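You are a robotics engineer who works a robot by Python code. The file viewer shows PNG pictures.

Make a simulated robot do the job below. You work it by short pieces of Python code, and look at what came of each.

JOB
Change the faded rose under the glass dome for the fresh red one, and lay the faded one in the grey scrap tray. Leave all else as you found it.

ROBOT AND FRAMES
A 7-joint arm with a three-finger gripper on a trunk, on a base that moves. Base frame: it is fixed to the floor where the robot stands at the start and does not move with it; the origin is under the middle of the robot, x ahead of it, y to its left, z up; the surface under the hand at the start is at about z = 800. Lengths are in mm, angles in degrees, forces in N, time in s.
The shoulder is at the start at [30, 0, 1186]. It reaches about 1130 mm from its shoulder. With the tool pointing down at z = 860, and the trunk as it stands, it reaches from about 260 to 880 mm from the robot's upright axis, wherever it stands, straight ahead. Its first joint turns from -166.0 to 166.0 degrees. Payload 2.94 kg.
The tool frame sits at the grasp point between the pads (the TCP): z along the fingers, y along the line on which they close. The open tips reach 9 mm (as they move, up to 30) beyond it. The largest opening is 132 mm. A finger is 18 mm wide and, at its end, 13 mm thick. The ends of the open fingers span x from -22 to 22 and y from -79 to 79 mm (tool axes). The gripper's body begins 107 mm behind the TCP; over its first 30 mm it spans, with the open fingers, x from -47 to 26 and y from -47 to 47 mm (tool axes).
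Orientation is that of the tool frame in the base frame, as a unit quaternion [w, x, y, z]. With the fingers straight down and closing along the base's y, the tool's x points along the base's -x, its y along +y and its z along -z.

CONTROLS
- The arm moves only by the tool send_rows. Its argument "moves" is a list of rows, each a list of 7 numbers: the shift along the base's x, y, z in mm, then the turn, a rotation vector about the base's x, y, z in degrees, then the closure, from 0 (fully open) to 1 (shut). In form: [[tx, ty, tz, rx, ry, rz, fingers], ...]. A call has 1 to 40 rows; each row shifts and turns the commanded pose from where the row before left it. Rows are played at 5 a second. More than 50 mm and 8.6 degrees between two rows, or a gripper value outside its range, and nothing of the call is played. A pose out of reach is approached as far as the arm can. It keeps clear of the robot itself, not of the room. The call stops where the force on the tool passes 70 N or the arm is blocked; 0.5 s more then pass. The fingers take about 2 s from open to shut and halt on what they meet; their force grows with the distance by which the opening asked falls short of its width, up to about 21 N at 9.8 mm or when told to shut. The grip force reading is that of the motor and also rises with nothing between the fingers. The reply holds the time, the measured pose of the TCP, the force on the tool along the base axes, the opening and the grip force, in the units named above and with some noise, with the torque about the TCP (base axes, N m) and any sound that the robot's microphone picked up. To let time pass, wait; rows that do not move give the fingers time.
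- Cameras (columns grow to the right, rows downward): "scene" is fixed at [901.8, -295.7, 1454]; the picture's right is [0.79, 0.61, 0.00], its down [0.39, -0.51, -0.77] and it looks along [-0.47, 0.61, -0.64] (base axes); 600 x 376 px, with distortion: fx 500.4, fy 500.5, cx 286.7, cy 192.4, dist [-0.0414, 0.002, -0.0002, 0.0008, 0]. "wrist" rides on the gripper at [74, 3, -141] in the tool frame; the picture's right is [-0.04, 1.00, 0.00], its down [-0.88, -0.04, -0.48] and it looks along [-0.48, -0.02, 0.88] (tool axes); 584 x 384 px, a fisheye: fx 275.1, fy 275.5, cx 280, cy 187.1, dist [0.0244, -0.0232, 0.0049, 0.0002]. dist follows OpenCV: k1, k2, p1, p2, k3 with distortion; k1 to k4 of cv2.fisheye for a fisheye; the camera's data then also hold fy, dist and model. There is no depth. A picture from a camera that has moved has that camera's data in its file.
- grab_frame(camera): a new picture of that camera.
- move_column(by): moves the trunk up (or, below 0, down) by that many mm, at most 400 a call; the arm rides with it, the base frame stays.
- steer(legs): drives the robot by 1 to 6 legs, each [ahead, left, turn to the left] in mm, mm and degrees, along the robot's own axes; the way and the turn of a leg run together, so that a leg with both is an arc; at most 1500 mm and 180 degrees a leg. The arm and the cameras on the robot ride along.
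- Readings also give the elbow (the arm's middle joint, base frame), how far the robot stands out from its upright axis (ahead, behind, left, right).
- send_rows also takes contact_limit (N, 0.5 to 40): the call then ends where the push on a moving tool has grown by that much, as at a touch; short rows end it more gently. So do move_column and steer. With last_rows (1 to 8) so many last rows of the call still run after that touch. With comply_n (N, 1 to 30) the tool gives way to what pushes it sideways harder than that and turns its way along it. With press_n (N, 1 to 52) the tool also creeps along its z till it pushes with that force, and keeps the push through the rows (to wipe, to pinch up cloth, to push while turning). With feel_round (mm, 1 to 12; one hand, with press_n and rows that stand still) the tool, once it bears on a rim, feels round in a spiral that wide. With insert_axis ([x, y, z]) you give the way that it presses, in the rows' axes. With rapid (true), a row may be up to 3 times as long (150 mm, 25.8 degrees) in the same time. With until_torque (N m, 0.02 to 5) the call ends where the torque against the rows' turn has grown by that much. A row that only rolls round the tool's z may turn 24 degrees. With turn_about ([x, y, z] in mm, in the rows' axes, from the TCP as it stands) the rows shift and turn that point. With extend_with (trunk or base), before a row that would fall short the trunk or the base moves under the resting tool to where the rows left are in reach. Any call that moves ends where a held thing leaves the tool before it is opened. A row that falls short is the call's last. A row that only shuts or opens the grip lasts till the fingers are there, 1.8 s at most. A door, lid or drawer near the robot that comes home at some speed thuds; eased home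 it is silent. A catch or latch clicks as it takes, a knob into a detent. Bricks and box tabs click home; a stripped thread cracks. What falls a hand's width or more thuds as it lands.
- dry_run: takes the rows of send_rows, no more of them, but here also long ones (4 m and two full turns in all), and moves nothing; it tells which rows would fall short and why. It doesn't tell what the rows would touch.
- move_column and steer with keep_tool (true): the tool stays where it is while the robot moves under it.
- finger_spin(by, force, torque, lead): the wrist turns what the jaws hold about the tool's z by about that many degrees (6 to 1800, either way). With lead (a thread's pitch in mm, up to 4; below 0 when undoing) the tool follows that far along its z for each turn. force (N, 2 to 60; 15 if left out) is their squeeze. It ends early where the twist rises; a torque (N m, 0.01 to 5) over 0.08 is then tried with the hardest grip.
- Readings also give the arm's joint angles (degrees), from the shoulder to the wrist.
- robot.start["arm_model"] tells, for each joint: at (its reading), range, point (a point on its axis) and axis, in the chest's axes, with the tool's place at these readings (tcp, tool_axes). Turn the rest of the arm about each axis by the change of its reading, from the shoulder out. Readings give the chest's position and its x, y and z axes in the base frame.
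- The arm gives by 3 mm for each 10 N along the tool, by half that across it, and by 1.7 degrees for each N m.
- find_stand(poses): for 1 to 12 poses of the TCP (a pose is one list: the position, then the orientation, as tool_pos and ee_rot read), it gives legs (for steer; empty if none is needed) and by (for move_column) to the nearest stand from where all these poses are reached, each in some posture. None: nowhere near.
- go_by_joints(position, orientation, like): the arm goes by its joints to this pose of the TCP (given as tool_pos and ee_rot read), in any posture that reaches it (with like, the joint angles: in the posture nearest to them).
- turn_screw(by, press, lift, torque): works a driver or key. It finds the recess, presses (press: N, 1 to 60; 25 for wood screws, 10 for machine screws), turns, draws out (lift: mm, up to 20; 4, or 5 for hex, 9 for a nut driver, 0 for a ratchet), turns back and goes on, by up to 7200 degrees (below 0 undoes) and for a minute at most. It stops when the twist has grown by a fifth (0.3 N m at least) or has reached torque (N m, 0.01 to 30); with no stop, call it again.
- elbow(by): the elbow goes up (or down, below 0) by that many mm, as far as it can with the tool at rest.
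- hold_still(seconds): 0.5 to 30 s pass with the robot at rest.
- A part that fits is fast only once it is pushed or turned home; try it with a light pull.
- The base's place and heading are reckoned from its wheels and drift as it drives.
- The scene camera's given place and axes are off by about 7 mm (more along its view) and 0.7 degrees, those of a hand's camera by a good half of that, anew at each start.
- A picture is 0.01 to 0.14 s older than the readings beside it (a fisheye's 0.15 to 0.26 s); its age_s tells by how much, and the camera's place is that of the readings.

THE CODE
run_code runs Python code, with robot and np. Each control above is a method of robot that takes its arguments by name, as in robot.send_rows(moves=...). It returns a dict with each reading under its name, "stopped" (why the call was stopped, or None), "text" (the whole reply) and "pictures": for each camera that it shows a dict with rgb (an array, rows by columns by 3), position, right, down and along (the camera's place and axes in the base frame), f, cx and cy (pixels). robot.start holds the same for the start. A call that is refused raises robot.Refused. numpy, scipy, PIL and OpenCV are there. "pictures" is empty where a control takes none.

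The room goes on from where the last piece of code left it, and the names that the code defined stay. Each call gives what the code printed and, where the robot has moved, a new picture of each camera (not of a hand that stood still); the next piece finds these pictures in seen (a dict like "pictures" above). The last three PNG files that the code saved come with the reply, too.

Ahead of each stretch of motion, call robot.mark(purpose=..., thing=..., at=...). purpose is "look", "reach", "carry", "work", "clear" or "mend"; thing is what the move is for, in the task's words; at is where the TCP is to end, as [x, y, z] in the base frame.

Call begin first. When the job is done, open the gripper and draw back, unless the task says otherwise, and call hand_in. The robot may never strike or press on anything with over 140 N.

Request:
begin()

```text
The code runs in /workdir/runs/start0.
time_s: 0.0
tool_pos: [537.9, 238.3, 1084.3]
ee_rot: [-0.001, 0.0, 1.0, 0.0]
wrist_force: [0.1, -1.4, 0.3]
moment: [0.01, -0.04, 0.01]
gripper_width: 131.9
gripper_force: 0.2
joint angles: [-26.2, 7.9, 21.9, 97.5, -0.5, 51.5, 26.5]
elbow: [188.6, 81.0, 1582.7]
trunk travel left (down, up): [-250.0, 290.0]
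robot x, y, heading: [1.9, 0.6, 0.0]
stands out: [602.0, 269.0, 327.0, 270.0]
chest position: [27.8, 3.7, 1187.5]
chest axes: [[0.9997, -0.0001, -0.0236], [0.0, 1.0, -0.0026], [0.0236, 0.0026, 0.9997]]
at 0 s; pictures: scene, wrist
```

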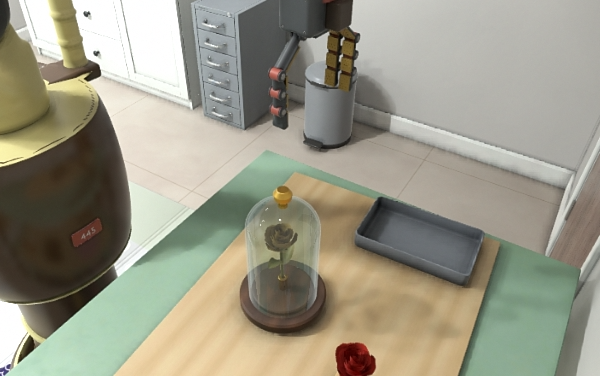

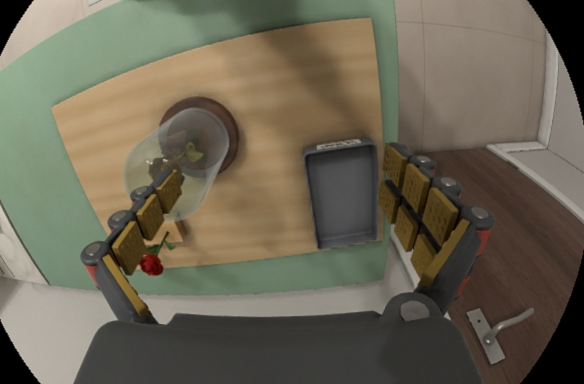

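```python
import numpy as np, cv2
from PIL import Image
s=robot.start
print({k:v for k,v in s.items() if k not in('pictures','text')})
for c,p in s['pictures'].items():
    print(c,{k:v for k,v in p.items() if k!='rgb'})
def up(p,name,box=None,k=3):
    im=Image.fromarray(p['rgb'])
    if box: im=im.crop(box)
    im.resize((int(im.width*k),int(im.height*k)),Image.BICUBIC).save(name)
up(s['pictures']['scene'],'a.png',(200,160,420,376),5)
up(s['pictures']['wrist'],'b.png',(40,70,280,310),5)
```

```text
{'stopped': None, 'time_s': 0.0, 'tool_pos': [537.9, 238.3, 1084.3], 'ee_rot': [-0.001, 0.0, 1.0, 0.0], 'wrist_force': [0.1, -1.4, 0.3], 'moment': [0.01, -0.04, 0.01], 'gripper_width': 131.9, 'gripper_force': 0.2, 'joint angles': [-26.2, 7.9, 21.9, 97.5, -0.5, 51.5, 26.5], 'elbow': [188.6, 81.0, 1582.7], 'trunk travel left (down, up)': [-250.0, 290.0], 'robot x, y, heading': [1.9, 0.6, 0.0], 'stands out': [602.0, 269.0, 327.0, 270.0], 'chest position': [27.8, 3.7, 1187.5], 'chest axes': [[0.9997, -0.0001, -0.0236], [0.0, 1.0, -0.0026], [0.0236, 0.0026, 0.9997]], 'arm_model': {'at': [-26.24, 7.85, 21.93, 97.51, -0.49, 51.48, 26.52], 'range': [[-164.0, 164.0], [-84.0, 118.0], [-26.0, 95.0], [2.0, 147.0], [-164.0, 164.0], [-115.0, 115.0], [-172.0, 172.0]], 'point': [[6.2, -2.6, -178.5], [2.1, -3.1, -0.6], [24.2, 9.9, 221.6], [152.1, 74.5, 398.2], [270.0, 132.2, 354.2], [474.2, 231.4, 189.1], [477.4, 231.8, 119.2]], 'axis': [[0.0236, 0.0026, -0.9997], [-0.4421, 0.8969, -0.0081], [-0.4421, 0.8969, -0.0081], [-0.4421, 0.8969, -0.0081], [0.7276, 0.3533, -0.588], [-0.4465, 0.8946, -0.015], [0.0457, 0.006, -0.9989]], 'slides': [False, False, False, False, False, False, False], 'tcp': [486.5, 233.0, -78.6], 'tool_axes': [[-0.999, -0.0003, -0.0457], [-0.0006, 1.0, 0.006], [0.0457, 0.006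, -0.9989]]}}
scene {'position': array([ 901.8, -295.7, 1454. ]), 'right': array([0.7923, 0.6101, 0.    ]), 'down': array([ 0.3919, -0.5089, -0.7665]), 'along': array([-0.4676,  0.6073, -0.6423]), 'f': 500.4, 'cx': 286.7, 'cy': 192.4, 'fy': 500.5, 'dist': array([-0.0414,  0.002 , -0.0002,  0.0008,  0.    ]), 'model': 'radial', 'age_s': 0.12}
wrist {'position': array([ 465.6,  242.1, 1226.7]), 'right': array([4.230e-02, 9.991e-01, 4.000e-04]), 'down': array([ 0.8796, -0.0375,  0.4742]), 'along': array([ 0.4738, -0.0197, -0.8804]), 'f': 275.1, 'cx': 280.0, 'cy': 187.1, 'fy': 275.5, 'dist': array([ 0.0244, -0.0232,  0.0049,  0.0002]), 'model': 'fisheye', 'age_s': 0.213}
at 0 s; pictures: a.png, b.png
```

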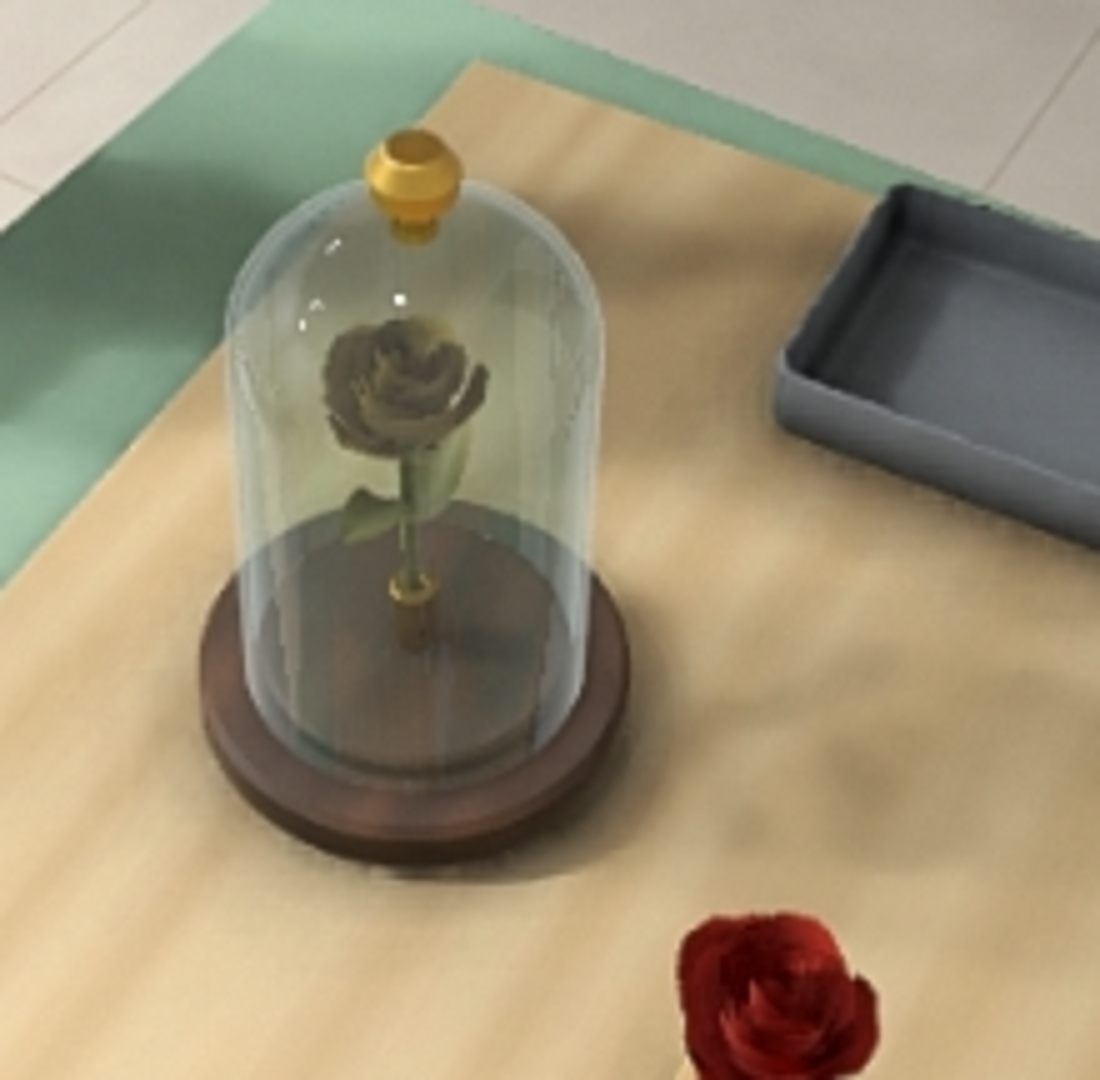

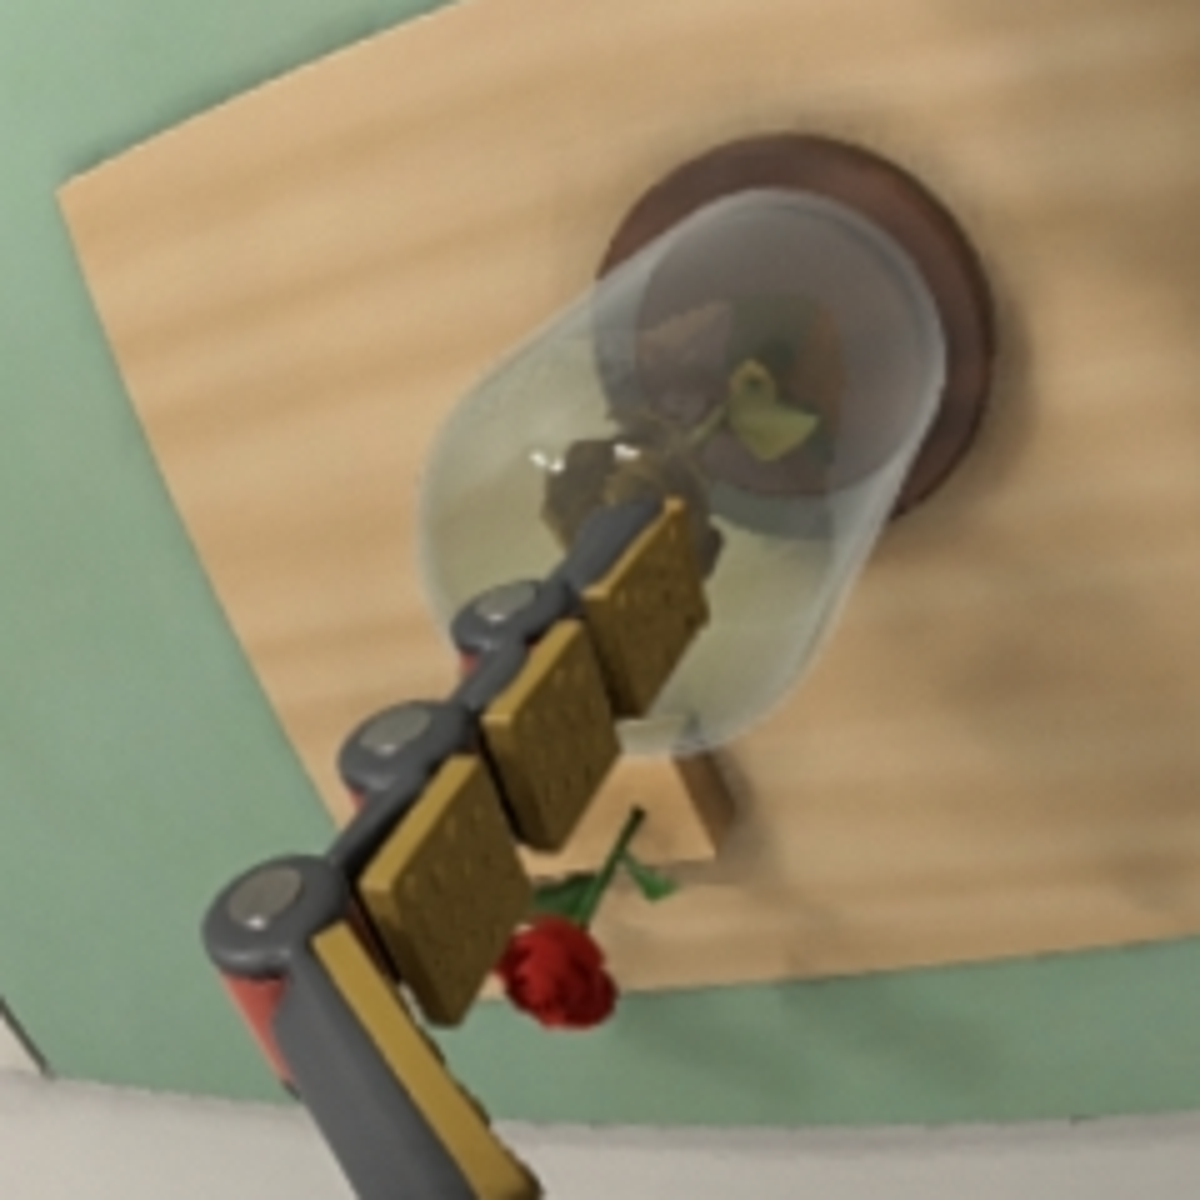

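```python
from scipy.spatial.transform import Rotation as Rot
def ray(p,u,v):
    K=np.array([[p['f'],0,p['cx']],[0,p['fy'],p['cy']],[0,0,1.]])
    if p['model']=='fisheye':
        x=(u-p['cx'])/p['f'];y=(v-p['cy'])/p['fy'];rd=np.hypot(x,y);th=rd;k=p['dist']
        for i in range(30):
            th=rd/(1+k[0]*th**2+k[1]*th**4+k[2]*th**6+k[3]*th**8)
        d=np.array([x/max(rd,1e-9)*np.sin(th),y/max(rd,1e-9)*np.sin(th),np.cos(th)])
    else:
        q=cv2.undistortPoints(np.array([[[u,v]]],float),K,np.array(p['dist']))[0,0]
        d=np.array([q[0],q[1],1.])
    w=d[0]*p['right']+d[1]*p['down']+d[2]*p['along']
    return np.array(p['position'],float),w/np.linalg.norm(w)
def proj(p,X):
    X=np.atleast_2d(np.array(X,float))-p['position']
    c=np.stack([X@p['right'],X@p['down'],X@p['along']],1)
    k=p['dist']
    if p['model']=='fisheye':
        r=np.hypot(c[:,0],c[:,1]);th=np.arctan2(r,c[:,2])
        rd=th*(1+k[0]*th**2+k[1]*th**4+k[2]*th**6+k[3]*th**8)
        x=c[:,0]/r*rd;y=c[:,1]/r*rd
    else:
        a=c[:,0]/c[:,2];b=c[:,1]/c[:,2];r2=a*a+b*b
        f=1+k[0]*r2+k[1]*r2*r2
        x=a*f+2*k[2]*a*b+k[3]*(r2+2*a*a);y=b*f+k[2]*(r2+2*b*b)+2*k[3]*a*b
    return np.stack([x*p['f']+p['cx'],y*p['fy']+p['cy']],1)
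def onz(p,u,v,z):
    o,d=ray(p,u,v);return o+d*(z-o[2])/d[2]
def tri(*obs):
    A=np.zeros((3,3));b=np.zeros(3);rs=[ray(*o) for o in obs]
    for o,d in rs:
        M=np.eye(3)-np.outer(d,d);A+=M;b+=M@o
    X=np.linalg.solve(A,b)
    return X.round(1),[round(float(np.linalg.norm(np.cross(X-o,d))),1) for o,d in rs]
S0=s['pictures']['scene'];W0=s['pictures']['wrist']
def cs(x,y,box,k): return (box[0]+(x+.5)/k-.5,box[1]+(y+.5)/k-.5)
A=lambda x,y:cs(x,y,(200,160),5);B=lambda x,y:cs(x,y,(40,70),5)
print('holder top',tri((S0,*A(412,588)),(W0,*B(750,382))))
print('faded head',tri((S0,*A(403,385)),(W0,*B(630,515))))
print('red head',tri((S0,*A(775,1000)),(W0,*B(556,972))))
print('board corner',tri((S0,*A(477,60)),(W0,372,17)))
print('tray',tri((S0,380,197),(W0,306,148)),tri((S0,484,231),(W0,376,241)),tri((S0,355,233),(W0,305,149)),tri((S0,380,197),(W0,374,141)),tri((S0,467,276),(W0,318,248)))
for n,(u,v) in dict(a=(53,108),b=(372,17),c=(383,238),d=(140,268)).items(): print(n,onz(W0,u,v,800))
up(S0,'a.png',(330,170,520,300),6)
up(W0,'b.png',(280,120,420,270),6)
```

```text
holder top (array([588.4, 103.2, 858.3]), [2.3, 2.3])
faded head (array([588.2, 100.4, 948.8]), [2.4, 2.4])
red head (array([766.9,  12.6, 920.6]), [0.3, 0.3])
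board corner (array([410.5, 376.2, 814.2]), [3.3, 3.3])
tray (array([613.5, 289.6, 897.1]), [30.3, 30.3]) (array([794.7, 408.9, 843. ]), [0.3, 0.3]) (array([613.3, 274.6, 834.4]), [0.8, 0.8]) (array([601.6, 382.1, 838.3]), [1.3, 1.3]) (array([809.6, 299.6, 835.3]), [0.6, 0.6])
a [ 500.05507121 -205.82886772  800.        ]
b [411.02834643 383.18798241 800.        ]
c [824.57447804 441.93590342 800.        ]
d [ 901.88599692 -114.01968211  800.        ]
at 0 s; pictures: a.png, b.png
```

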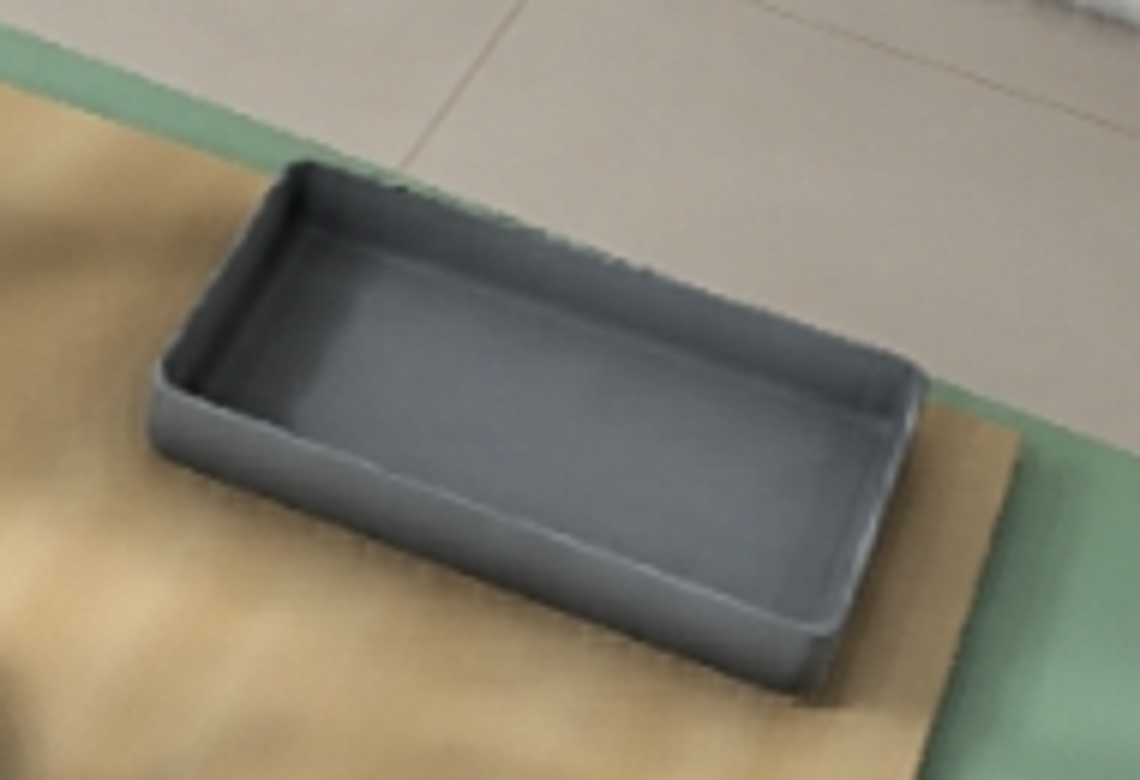

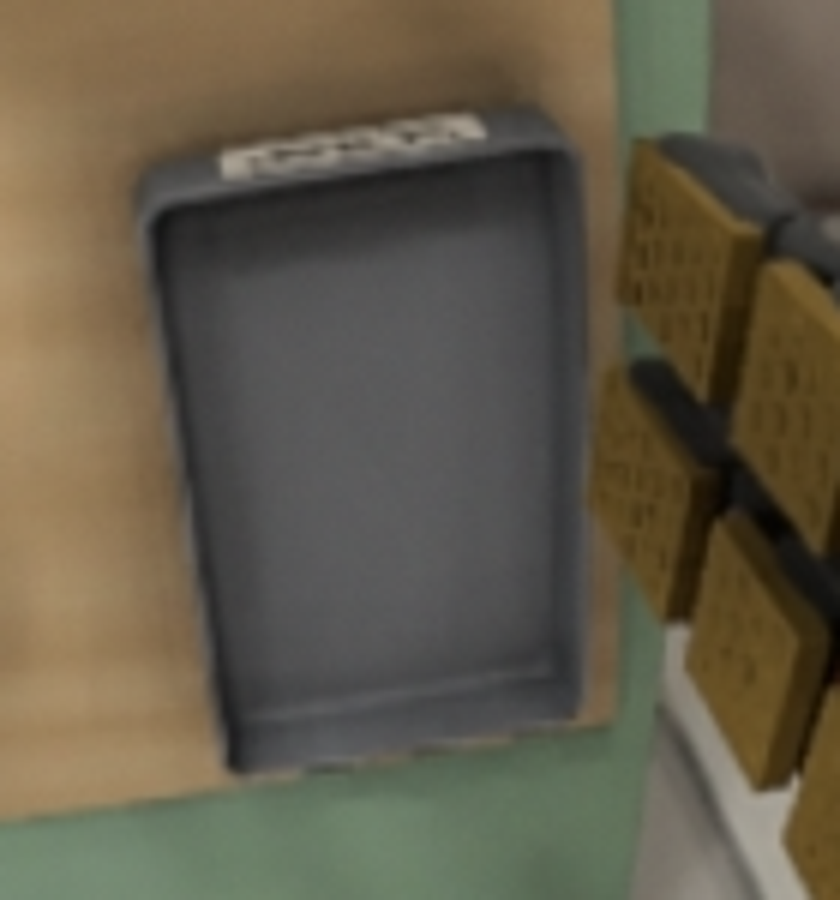

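```python
def onaxis(p,u,v,xy):
    o,d=ray(p,u,v); t=((np.array(xy)-o[:2])@d[:2])/(d[:2]@d[:2]); X=o+t*d
    lat=np.cross(d[:2]/np.linalg.norm(d[:2]),X[:2]-xy)
    return X.round(1),round(float(lat),1)
# average several still pictures for less grain
def avg(cam,n=6):
    ps=[robot.grab_frame(camera=cam)['pictures'][cam] for i in range(n)]
    p=dict(ps[-1]);p['rgb']=np.mean([q['rgb'].astype(float) for q in ps],0).round().astype(np.uint8)
    for k in('position','right','down','along'): p[k]=np.mean([q[k] for q in ps],0)
    return p
S0=avg('scene');W0=avg('wrist')
ax=np.array([586.5,101.])
for n,q in dict(knobtop=(413,148),knobL=(364,178),knobR=(463,178),neckbase=(413,232),neckL=(390,232),domeL=(226,320),domeR=(604,320),botL=(245,660),botR=(586,660),baseL=(199,665),baseR=(631,665),head=(403,385),headL=(322,385),headR=(487,385),headbot=(408,455),holdtop=(412,588),holdL=(388,588),holdR=(437,588),holdbot=(413,640),leaf1=(395,515),leaf2=(420,510)).items():
    print(n,onaxis(S0,*A(*q),ax))
up(S0,'a.png',(250,175,320,300),9)
up(W0,'b.png',(130,205,200,285),12)
up(W0,'c.png',(140,100,240,200),10)
```

```text
knobtop (array([ 588. ,  102.2, 1034.9]), -1.9)
knobL (array([ 577.9,   93.9, 1024.9]), 11.2)
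knobR (array([ 598.6,  110. , 1024.7]), -15.1)
neckbase (array([ 587.9,  102.1, 1005.4]), -1.7)
neckL (array([ 583. ,   98.2, 1005.5]), 4.5)
domeL (array([550.4,  65.9, 978.1]), 50.3)
domeR (array([632.6, 130.2, 977.4]), -54.6)
botL (array([549.1,  64.4, 831.6]), 52.3)
botR (array([633.3, 130.5, 830.4]), -55.3)
baseL (array([540.2,  52.9, 833.6]), 66.8)
baseR (array([646.3, 136.4, 832. ]), -69.5)
head (array([585.4, 100.1, 947.1]), 1.5)
headL (array([568. ,  84.8, 948.7]), 24.5)
headR (array([604.7, 114.2, 947.8]), -22.5)
headbot (array([586.3, 100.8, 918.2]), 0.3)
holdtop (array([586.9, 101.3, 858.8]), -0.5)
holdL (array([581.2,  96.7, 859. ]), 6.8)
holdR (array([593. , 106. , 858.8]), -8.3)
holdbot (array([587.1, 101.4, 833.8]), -0.7)
leaf1 (array([583.1,  98.3, 892.3]), 4.3)
leaf2 (array([589. , 103. , 894.3]), -3.2)
at 0 s; pictures: a.png, b.png, c.png
```

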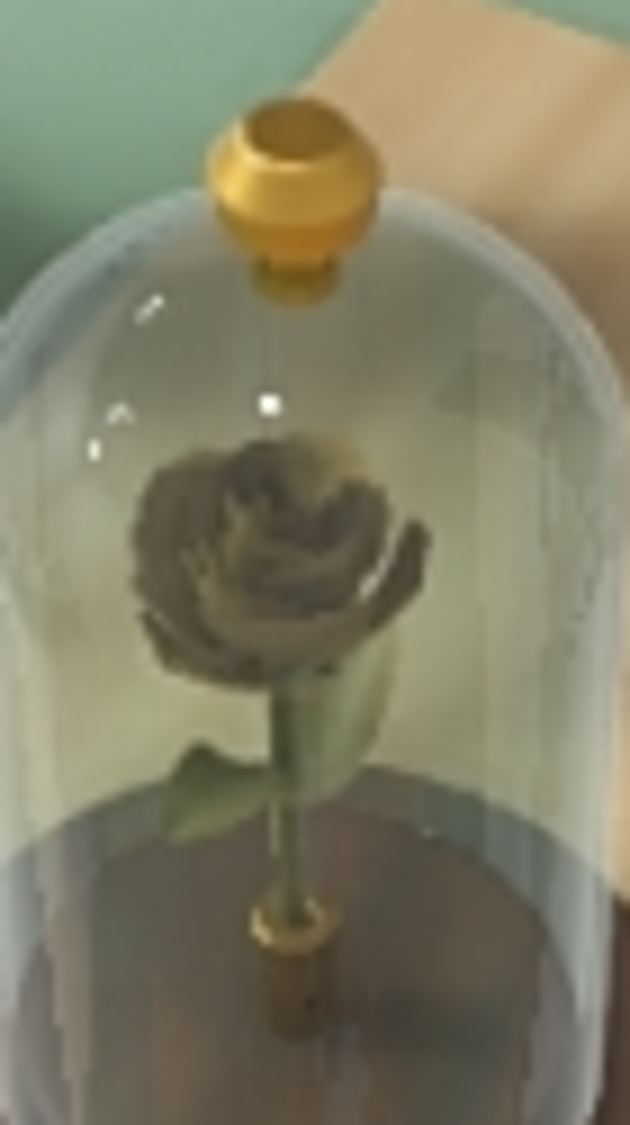

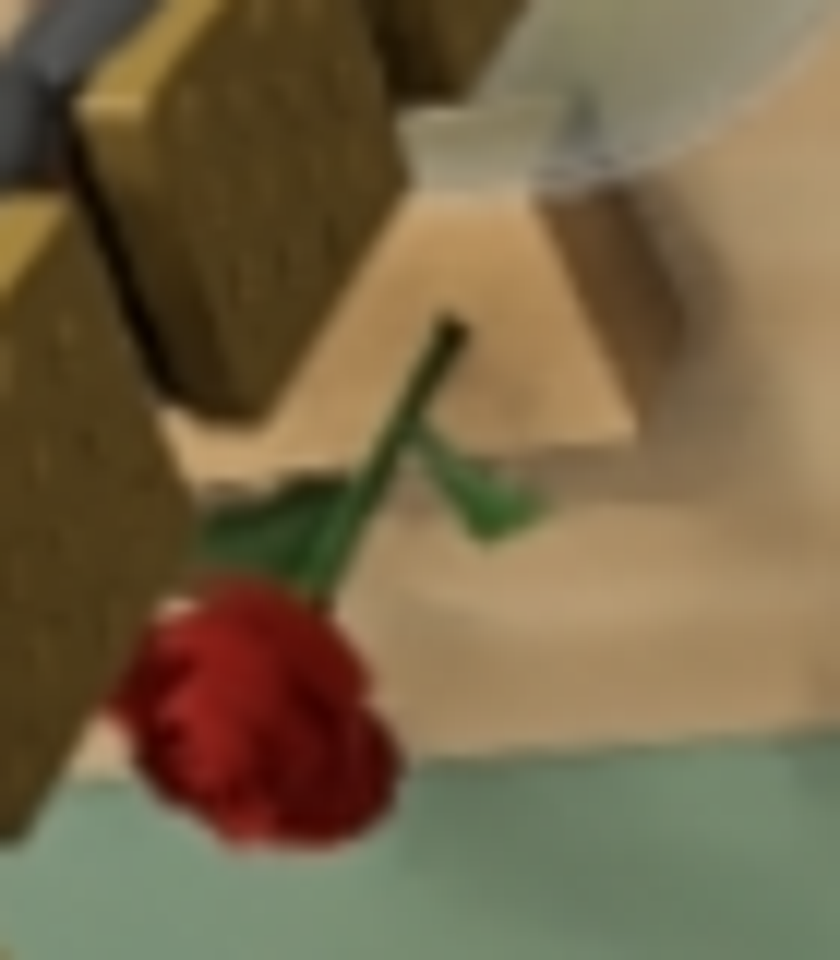

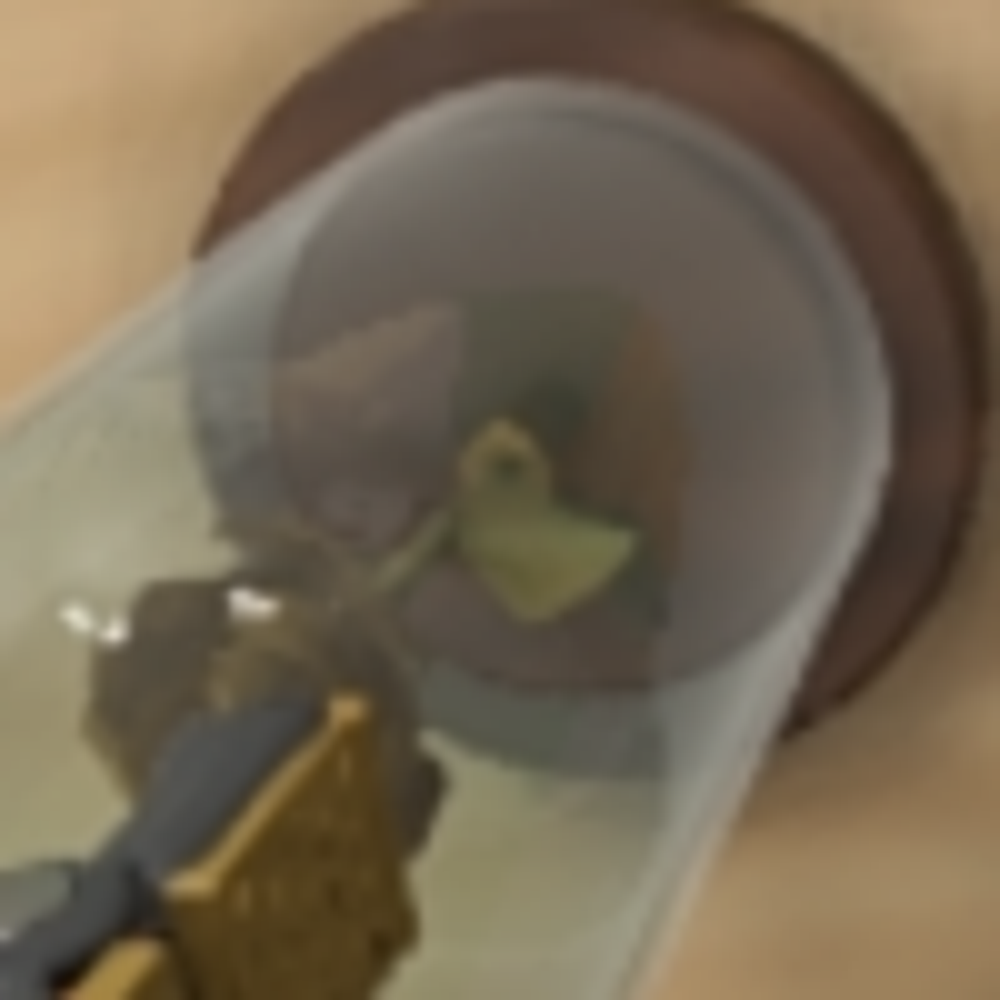

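```python
A=lambda x,y:cs(x,y,(250,175),9);C=lambda x,y:cs(x,y,(140,100),10);B=lambda x,y:cs(x,y,(130,205),12)
print('leafA tip',tri((S0,*A(385,610)),(W0,*C(635,535))))
print('leafB tip',tri((S0,*A(165,835)),(W0,*C(215,530))))
print('holder',tri((S0,*A(293,925)),(W0,*C(505,462))))
for z in(825,835,845): print('red hole',onz(W0,*B(452,325),z))
print(onaxis(W0,*B(452,325),(767,13)),onaxis(W0,*B(410,430),(767,13)),onaxis(W0,*B(345,510),(767,13)))
for z in(870,880,890): print('red leaves',onz(W0,*B(545,505),z),onz(W0,*B(200,530),z+10))
def Rtool(head,dip):
    h=np.radians(head);d=np.radians(dip)
    z=np.array([np.cos(h)*np.cos(d),np.sin(h)*np.cos(d),-np.sin(d)])
    x=np.array([np.cos(h)*np.sin(d),np.sin(h)*np.sin(d),np.cos(d)])
    return Rot.from_matrix(np.stack([x,np.cross(z,x),z],1))
def q2R(q): return Rot.from_quat([q[1],q[2],q[3],q[0]])
def R2q(R):
    q=R.as_quat();return [float(q[3]),float(q[0]),float(q[1]),float(q[2])]
cur_p=np.array(s['tool_pos']);cur_R=q2R(s['ee_rot'])
def longrows(way,p0,R0,g=0):
    rows=[]
    for p,R in way:
        rows.append([*(np.array(p)-p0),*np.degrees((R*R0.inv()).as_rotvec()),g]);p0=np.array(p,float);R0=R
    return [[float(x) for x in r] for r in rows]
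for head in(90,60,40,20,-20,-45,-90):
    way=[((588,102,1100),Rtool(head,90)),((588,102,1000),Rtool(head,30)),((588,102,895),Rtool(head,30)),((705,341,900),Rtool(head,90)),((767,13,950),Rtool(head,30)),((767,13,870),Rtool(head,30))]
    r=robot.dry_run(moves=longrows(way,cur_p,cur_R))
    print(head,r['text'])
```

```text
leafA tip (array([583.1, 136.8, 904.7]), [2.7, 2.7])
leafB tip (array([581.4,  76.6, 899.8]), [0.8, 0.8])
holder (array([588.3, 103.6, 857.5]), [2.3, 2.3])
red hole [770.695365     9.49499631 825.        ]
red hole [763.10026007  15.28551171 835.        ]
red hole [755.50515514  21.07602711 845.        ]
(array([766.7,  12.6, 830.3]), -0.5) (array([767.8,  14. , 855.8]), 1.3) (array([765.8,  11.5, 877.5]), -1.9)
red leaves [770.28796574  41.17719025 870.        ] [768.6564959  -13.83497844 880.        ]
red leaves [761.7461108   46.81001362 880.        ] [759.91532209  -6.45294849 890.        ]
red leaves [753.20425586  52.442837   890.        ] [751.17414829   0.92908147 900.        ]
90 every row is in reach
60 every row is in reach
40 every row is in reach
20 would fall short: row 4, 5 (row 4: joint 5 at its end (1 is at the shoulder); short by 105.0 mm and 24.0 degrees; another posture of the arm reaches the last pose; with extend_with the robot looks for a place from which the rows are in reach)
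-20 every row is in reach
-45 every row is in reach
-90 every row is in reach
at 0 s; pictures: scene, wrist
```

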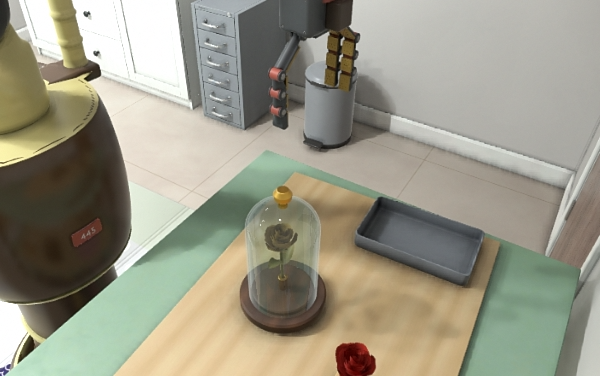

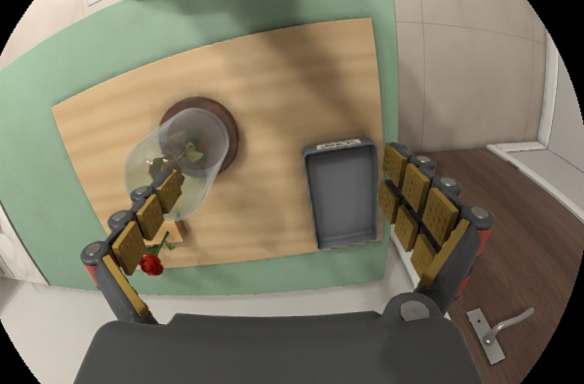

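```python
from scipy.interpolate import CubicSpline
st={'p':cur_p.copy(),'R':cur_R,'g':0.}
def upd(r):
    st['p']=np.array(r['tool_pos'],float);st['R']=q2R(r['ee_rot']);st['last']=r
    print({k:r.get(k) for k in('stopped','time_s','tool_pos','ee_rot','wrist_force','moment','gripper_width','gripper_force','joint angles')})
    return r
def plan(way,g=None,v=35,w=7.5,gspan=(0,1),smooth=2,ease=3):
    # way: list of (p,R); polyline with rounded corners, eased start and end
    P=[st['p']]+[np.array(a[0],float) for a in way];Rs=[st['R']]+[a[1] for a in way]
    L=[max(np.linalg.norm(P[i+1]-P[i])/v,np.degrees((Rs[i+1]*Rs[i].inv()).magnitude())/w,1e-3) for i in range(len(way))]
    T=np.r_[0,np.cumsum(L)]
    def at(t):
        t=min(max(t,0),T[-1]);i=min(np.searchsorted(T,t,side='right')-1,len(way)-1);f=(t-T[i])/L[i]
        return P[i]+(P[i+1]-P[i])*f,Rot.from_rotvec((Rs[i+1]*Rs[i].inv()).as_rotvec()*f)*Rs[i]
    n=int(np.ceil(T[-1]));ts=np.linspace(0,T[-1],n+1)
    out=[]
    for k in range(1,n+ease):
        qs=[at(ts[min(max(k-j,0),n)]) for j in range(ease)]
        out.append((np.mean([q[0] for q in qs],0),Rot.concatenate([q[1] for q in qs]).mean()))
    g0=st['g'];g1=g0 if g is None else g
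    rows=[];p0,R0=st['p'],st['R']
    for i,(p,R) in enumerate(out):
        f=np.clip(((i+1)/len(out)-gspan[0])/(gspan[1]-gspan[0]),0,1)
        rows.append([float(x) for x in(*(p-p0),*np.degrees((R*R0.inv()).as_rotvec()),g0+(g1-g0)*f)]);p0,R0=p,R
    return rows
def run(rows,**kw):
    r=robot.send_rows(moves=rows,**kw);st['g']=rows[-1][6];return upd(r)
def go(way,g=None,kw={},**k): return run(plan(way,g,**k),**kw)
RK=Rtool(-90,90)
robot.mark(purpose='reach',thing='glass dome',at=[588,102,1085])
r=go([((588,102,1088),RK)],g=0.5,gspan=(0,.8))
W1=avg('wrist');S1=avg('scene')
up(W1,'a.png',(150,60,410,320),4);up(S1,'b.png',(220,80,360,240),6)
```

```text
{'stopped': None, 'time_s': 4.2, 'tool_pos': [585.0, 100.9, 1087.3], 'ee_rot': [-0.002, -0.705, 0.709, 0.003], 'wrist_force': [-1.0, 0.0, 0.0], 'moment': [0.03, 0.01, 0.0], 'gripper_width': 65.7, 'gripper_force': 0.0, 'joint angles': [-10.6, 7.9, 22.1, 96.6, 0.0, 52.5, -79.2]}
at 4 s; pictures: scene, wrist, a.png, b.png
```

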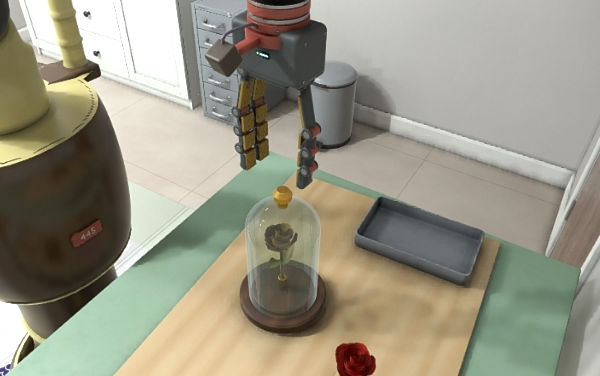

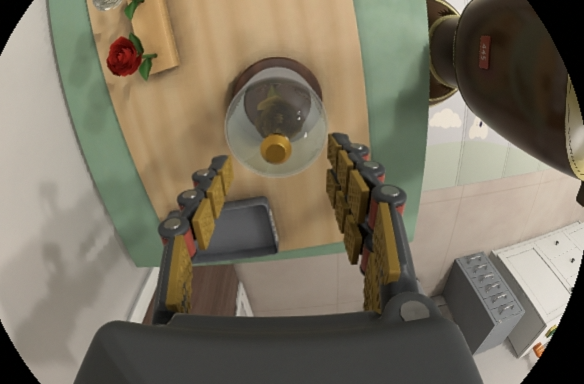

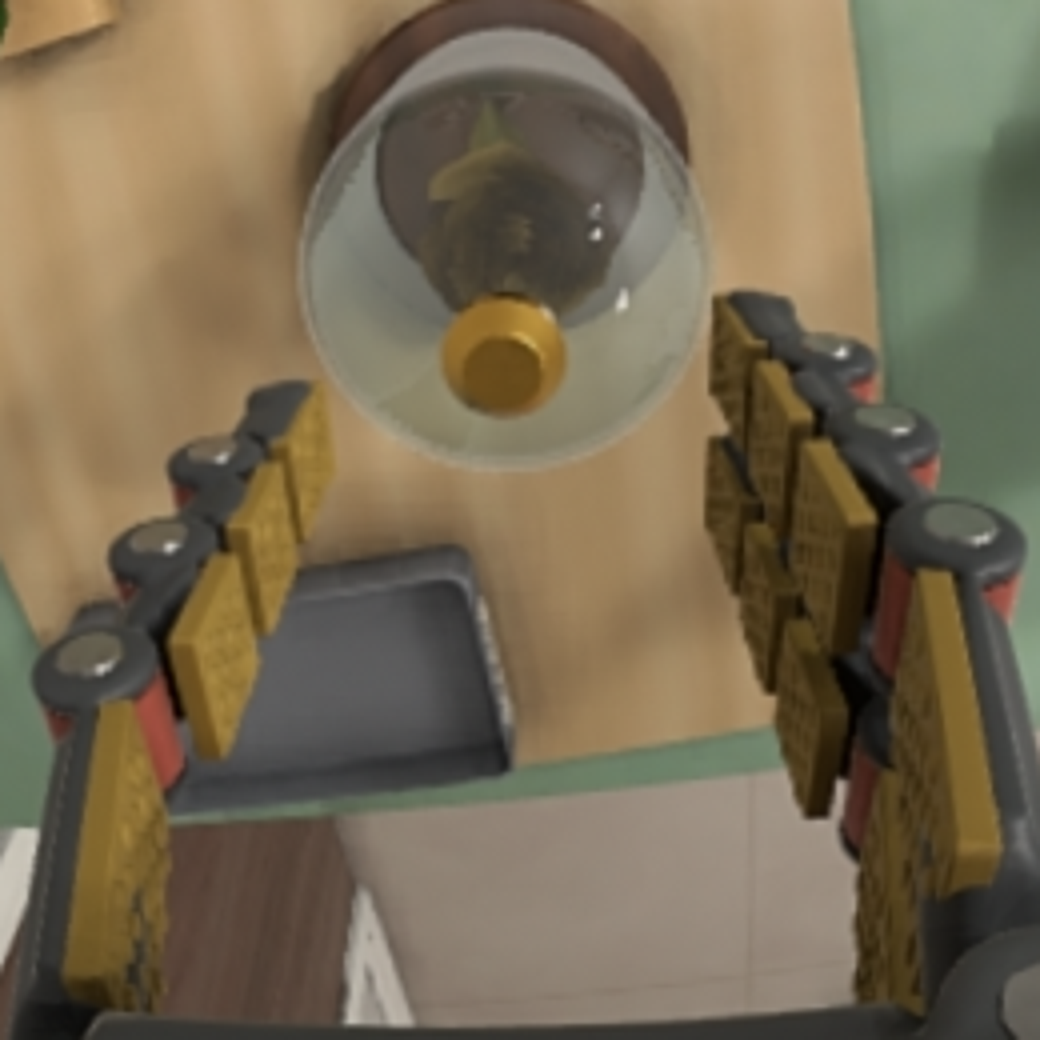

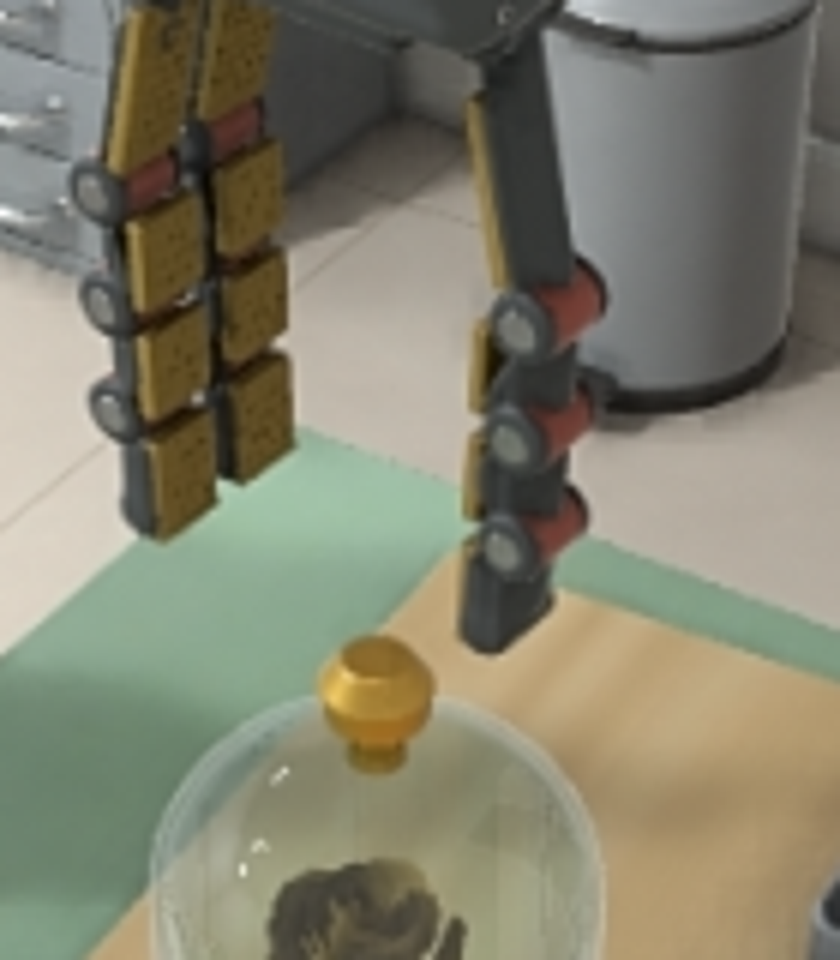

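```python
r=robot.grab_frame(camera='wrist');print(r['text'])
up(W1,'a.png',(70,0,200,100),8)
def draw(p,pts,name,box,k,lines=[]):
    im=np.array(Image.fromarray(p['rgb']).crop(box).resize(((box[2]-box[0])*k,(box[3]-box[1])*k),Image.BICUBIC))
    f=lambda X:((proj(p,X)-np.array(box[:2])+.5)*k-.5)
    if len(pts):
        for q in f(pts): cv2.circle(im,tuple(int(round(a)) for a in q),3,(0,255,255),-1)
    for l in lines: cv2.polylines(im,[f(l).round().astype(np.int32)],False,(0,255,255),1)
    Image.fromarray(im).save(name)
T=lambda X:st['p']+st['R'].apply(X)
h=32.85
pts=[T([x,y,z]) for z in(20,25,30) for x,y in((9,-h),(-9,-h),(22,h),(4,h),(-4,h),(-22,h))]+[T([0,0,0])]
draw(W1,pts,'b.png',(200,115,360,205),7)
draw(S1,pts,'c.png',(232,135,325,215),11)
D=lambda x,y:cs(x,y,(150,60),4);E=lambda x,y:cs(x,y,(220,80),6)
print(tri((W1,*D(504,356)),(S1,*E(376,686))),tri((W1,*D(502,370)),(S1,*E(375,657))))
print(tri((W1,123,56),(S1,355,360)),tri((W1,123,56),(W0,151,264)))
```

```text
taken
(array([ 588.8,  101.3, 1027.8]), [0.1, 0.1]) (array([ 589.1,  100.8, 1036.6]), [0.2, 0.2])
(array([766.6,  10. , 921.4]), [1.8, 1.8]) (array([770.5,   9. , 915.3]), [1.5, 1.5])
at 4 s; pictures: a.png, b.png, c.png
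```

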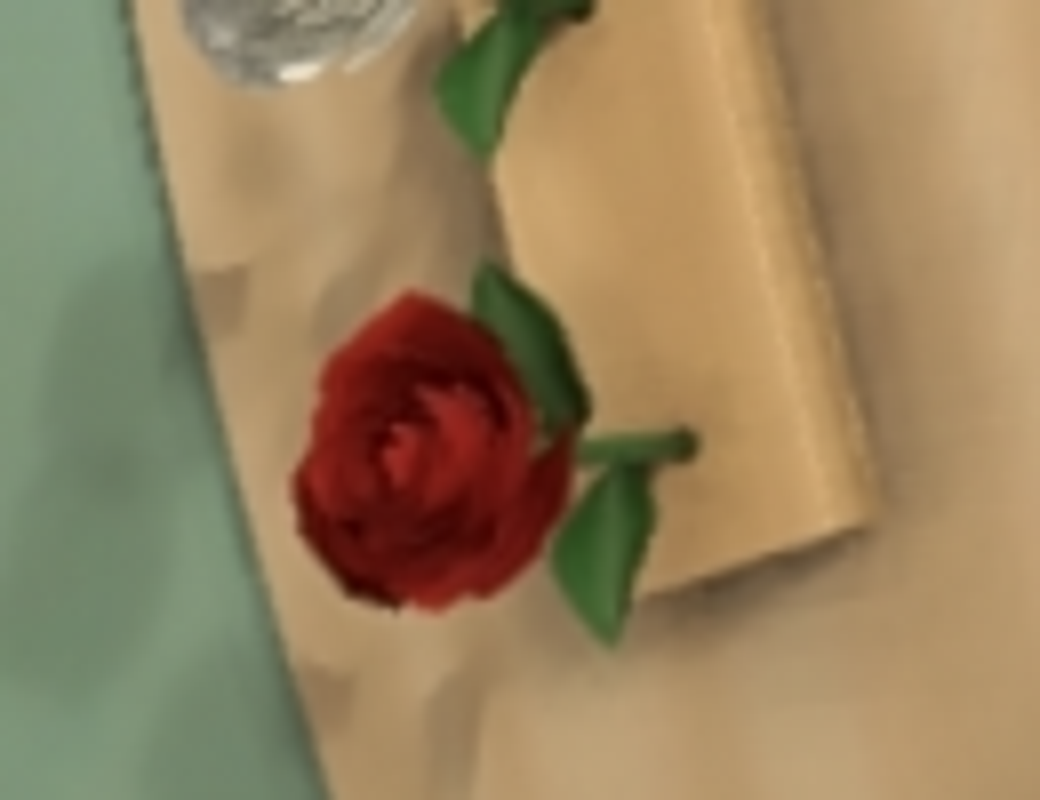

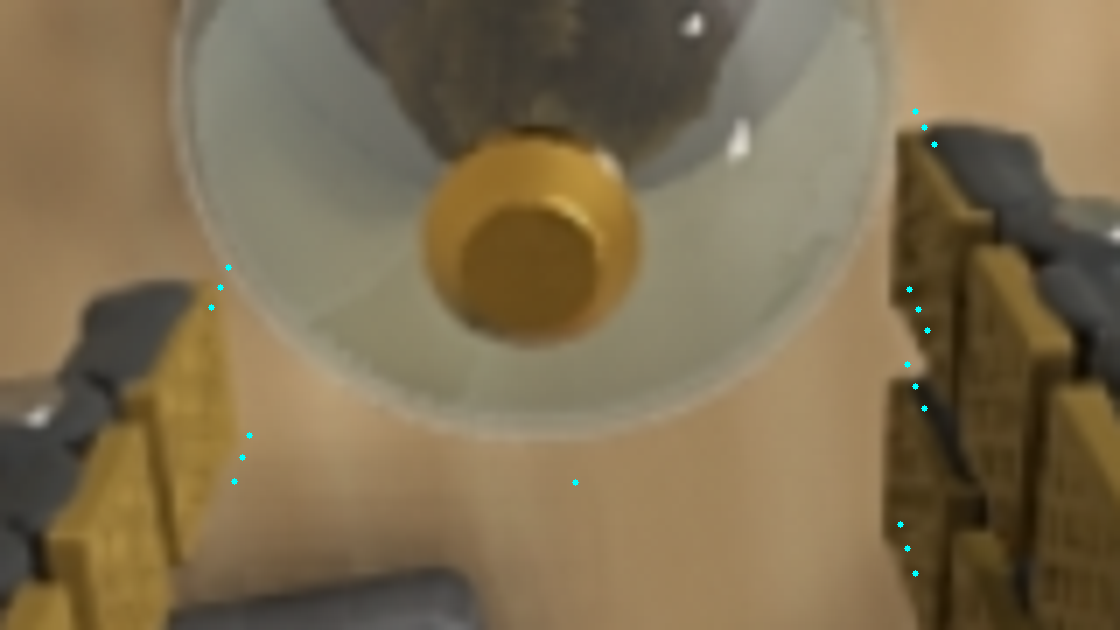

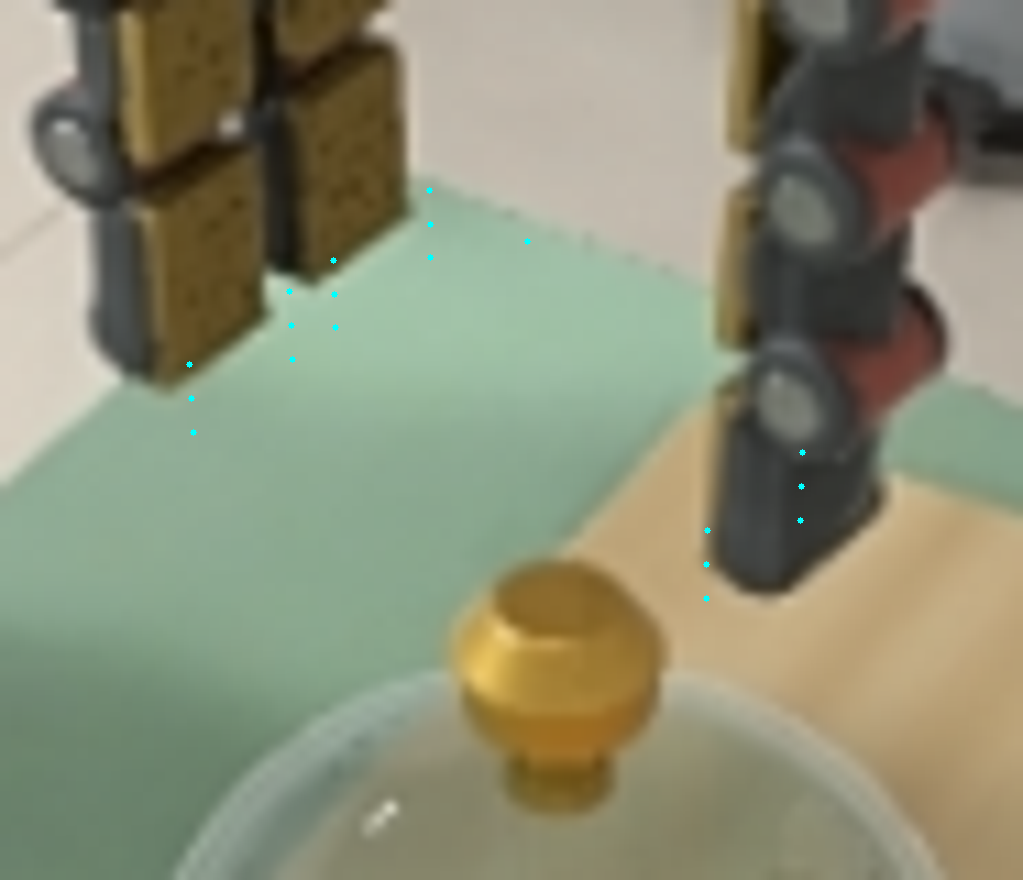

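```python
robot.mark(purpose='reach',thing='glass dome',at=[588.3,101.7,1044])
r=go([((588.3,101.7,1044),RK)],g=0.68,v=15)
W2=avg('wrist',3);S2=avg('scene',3)
up(W2,'a.png',(200,100,360,240),6);up(S2,'b.png',(232,135,335,235),9)
```

```text
{'stopped': None, 'time_s': 5.7, 'tool_pos': [588.8, 101.6, 1043.7], 'ee_rot': [-0.002, 0.709, -0.706, 0.0], 'wrist_force': [-0.1, 0.1, -0.6], 'moment': [0.04, -0.01, 0.01], 'gripper_width': 41.7, 'gripper_force': 0.1, 'joint angles': [-10.6, 9.9, 24.5, 97.1, 0.0, 46.9, -79.8]}
at 6 s; pictures: scene, wrist, a.png, b.png
```

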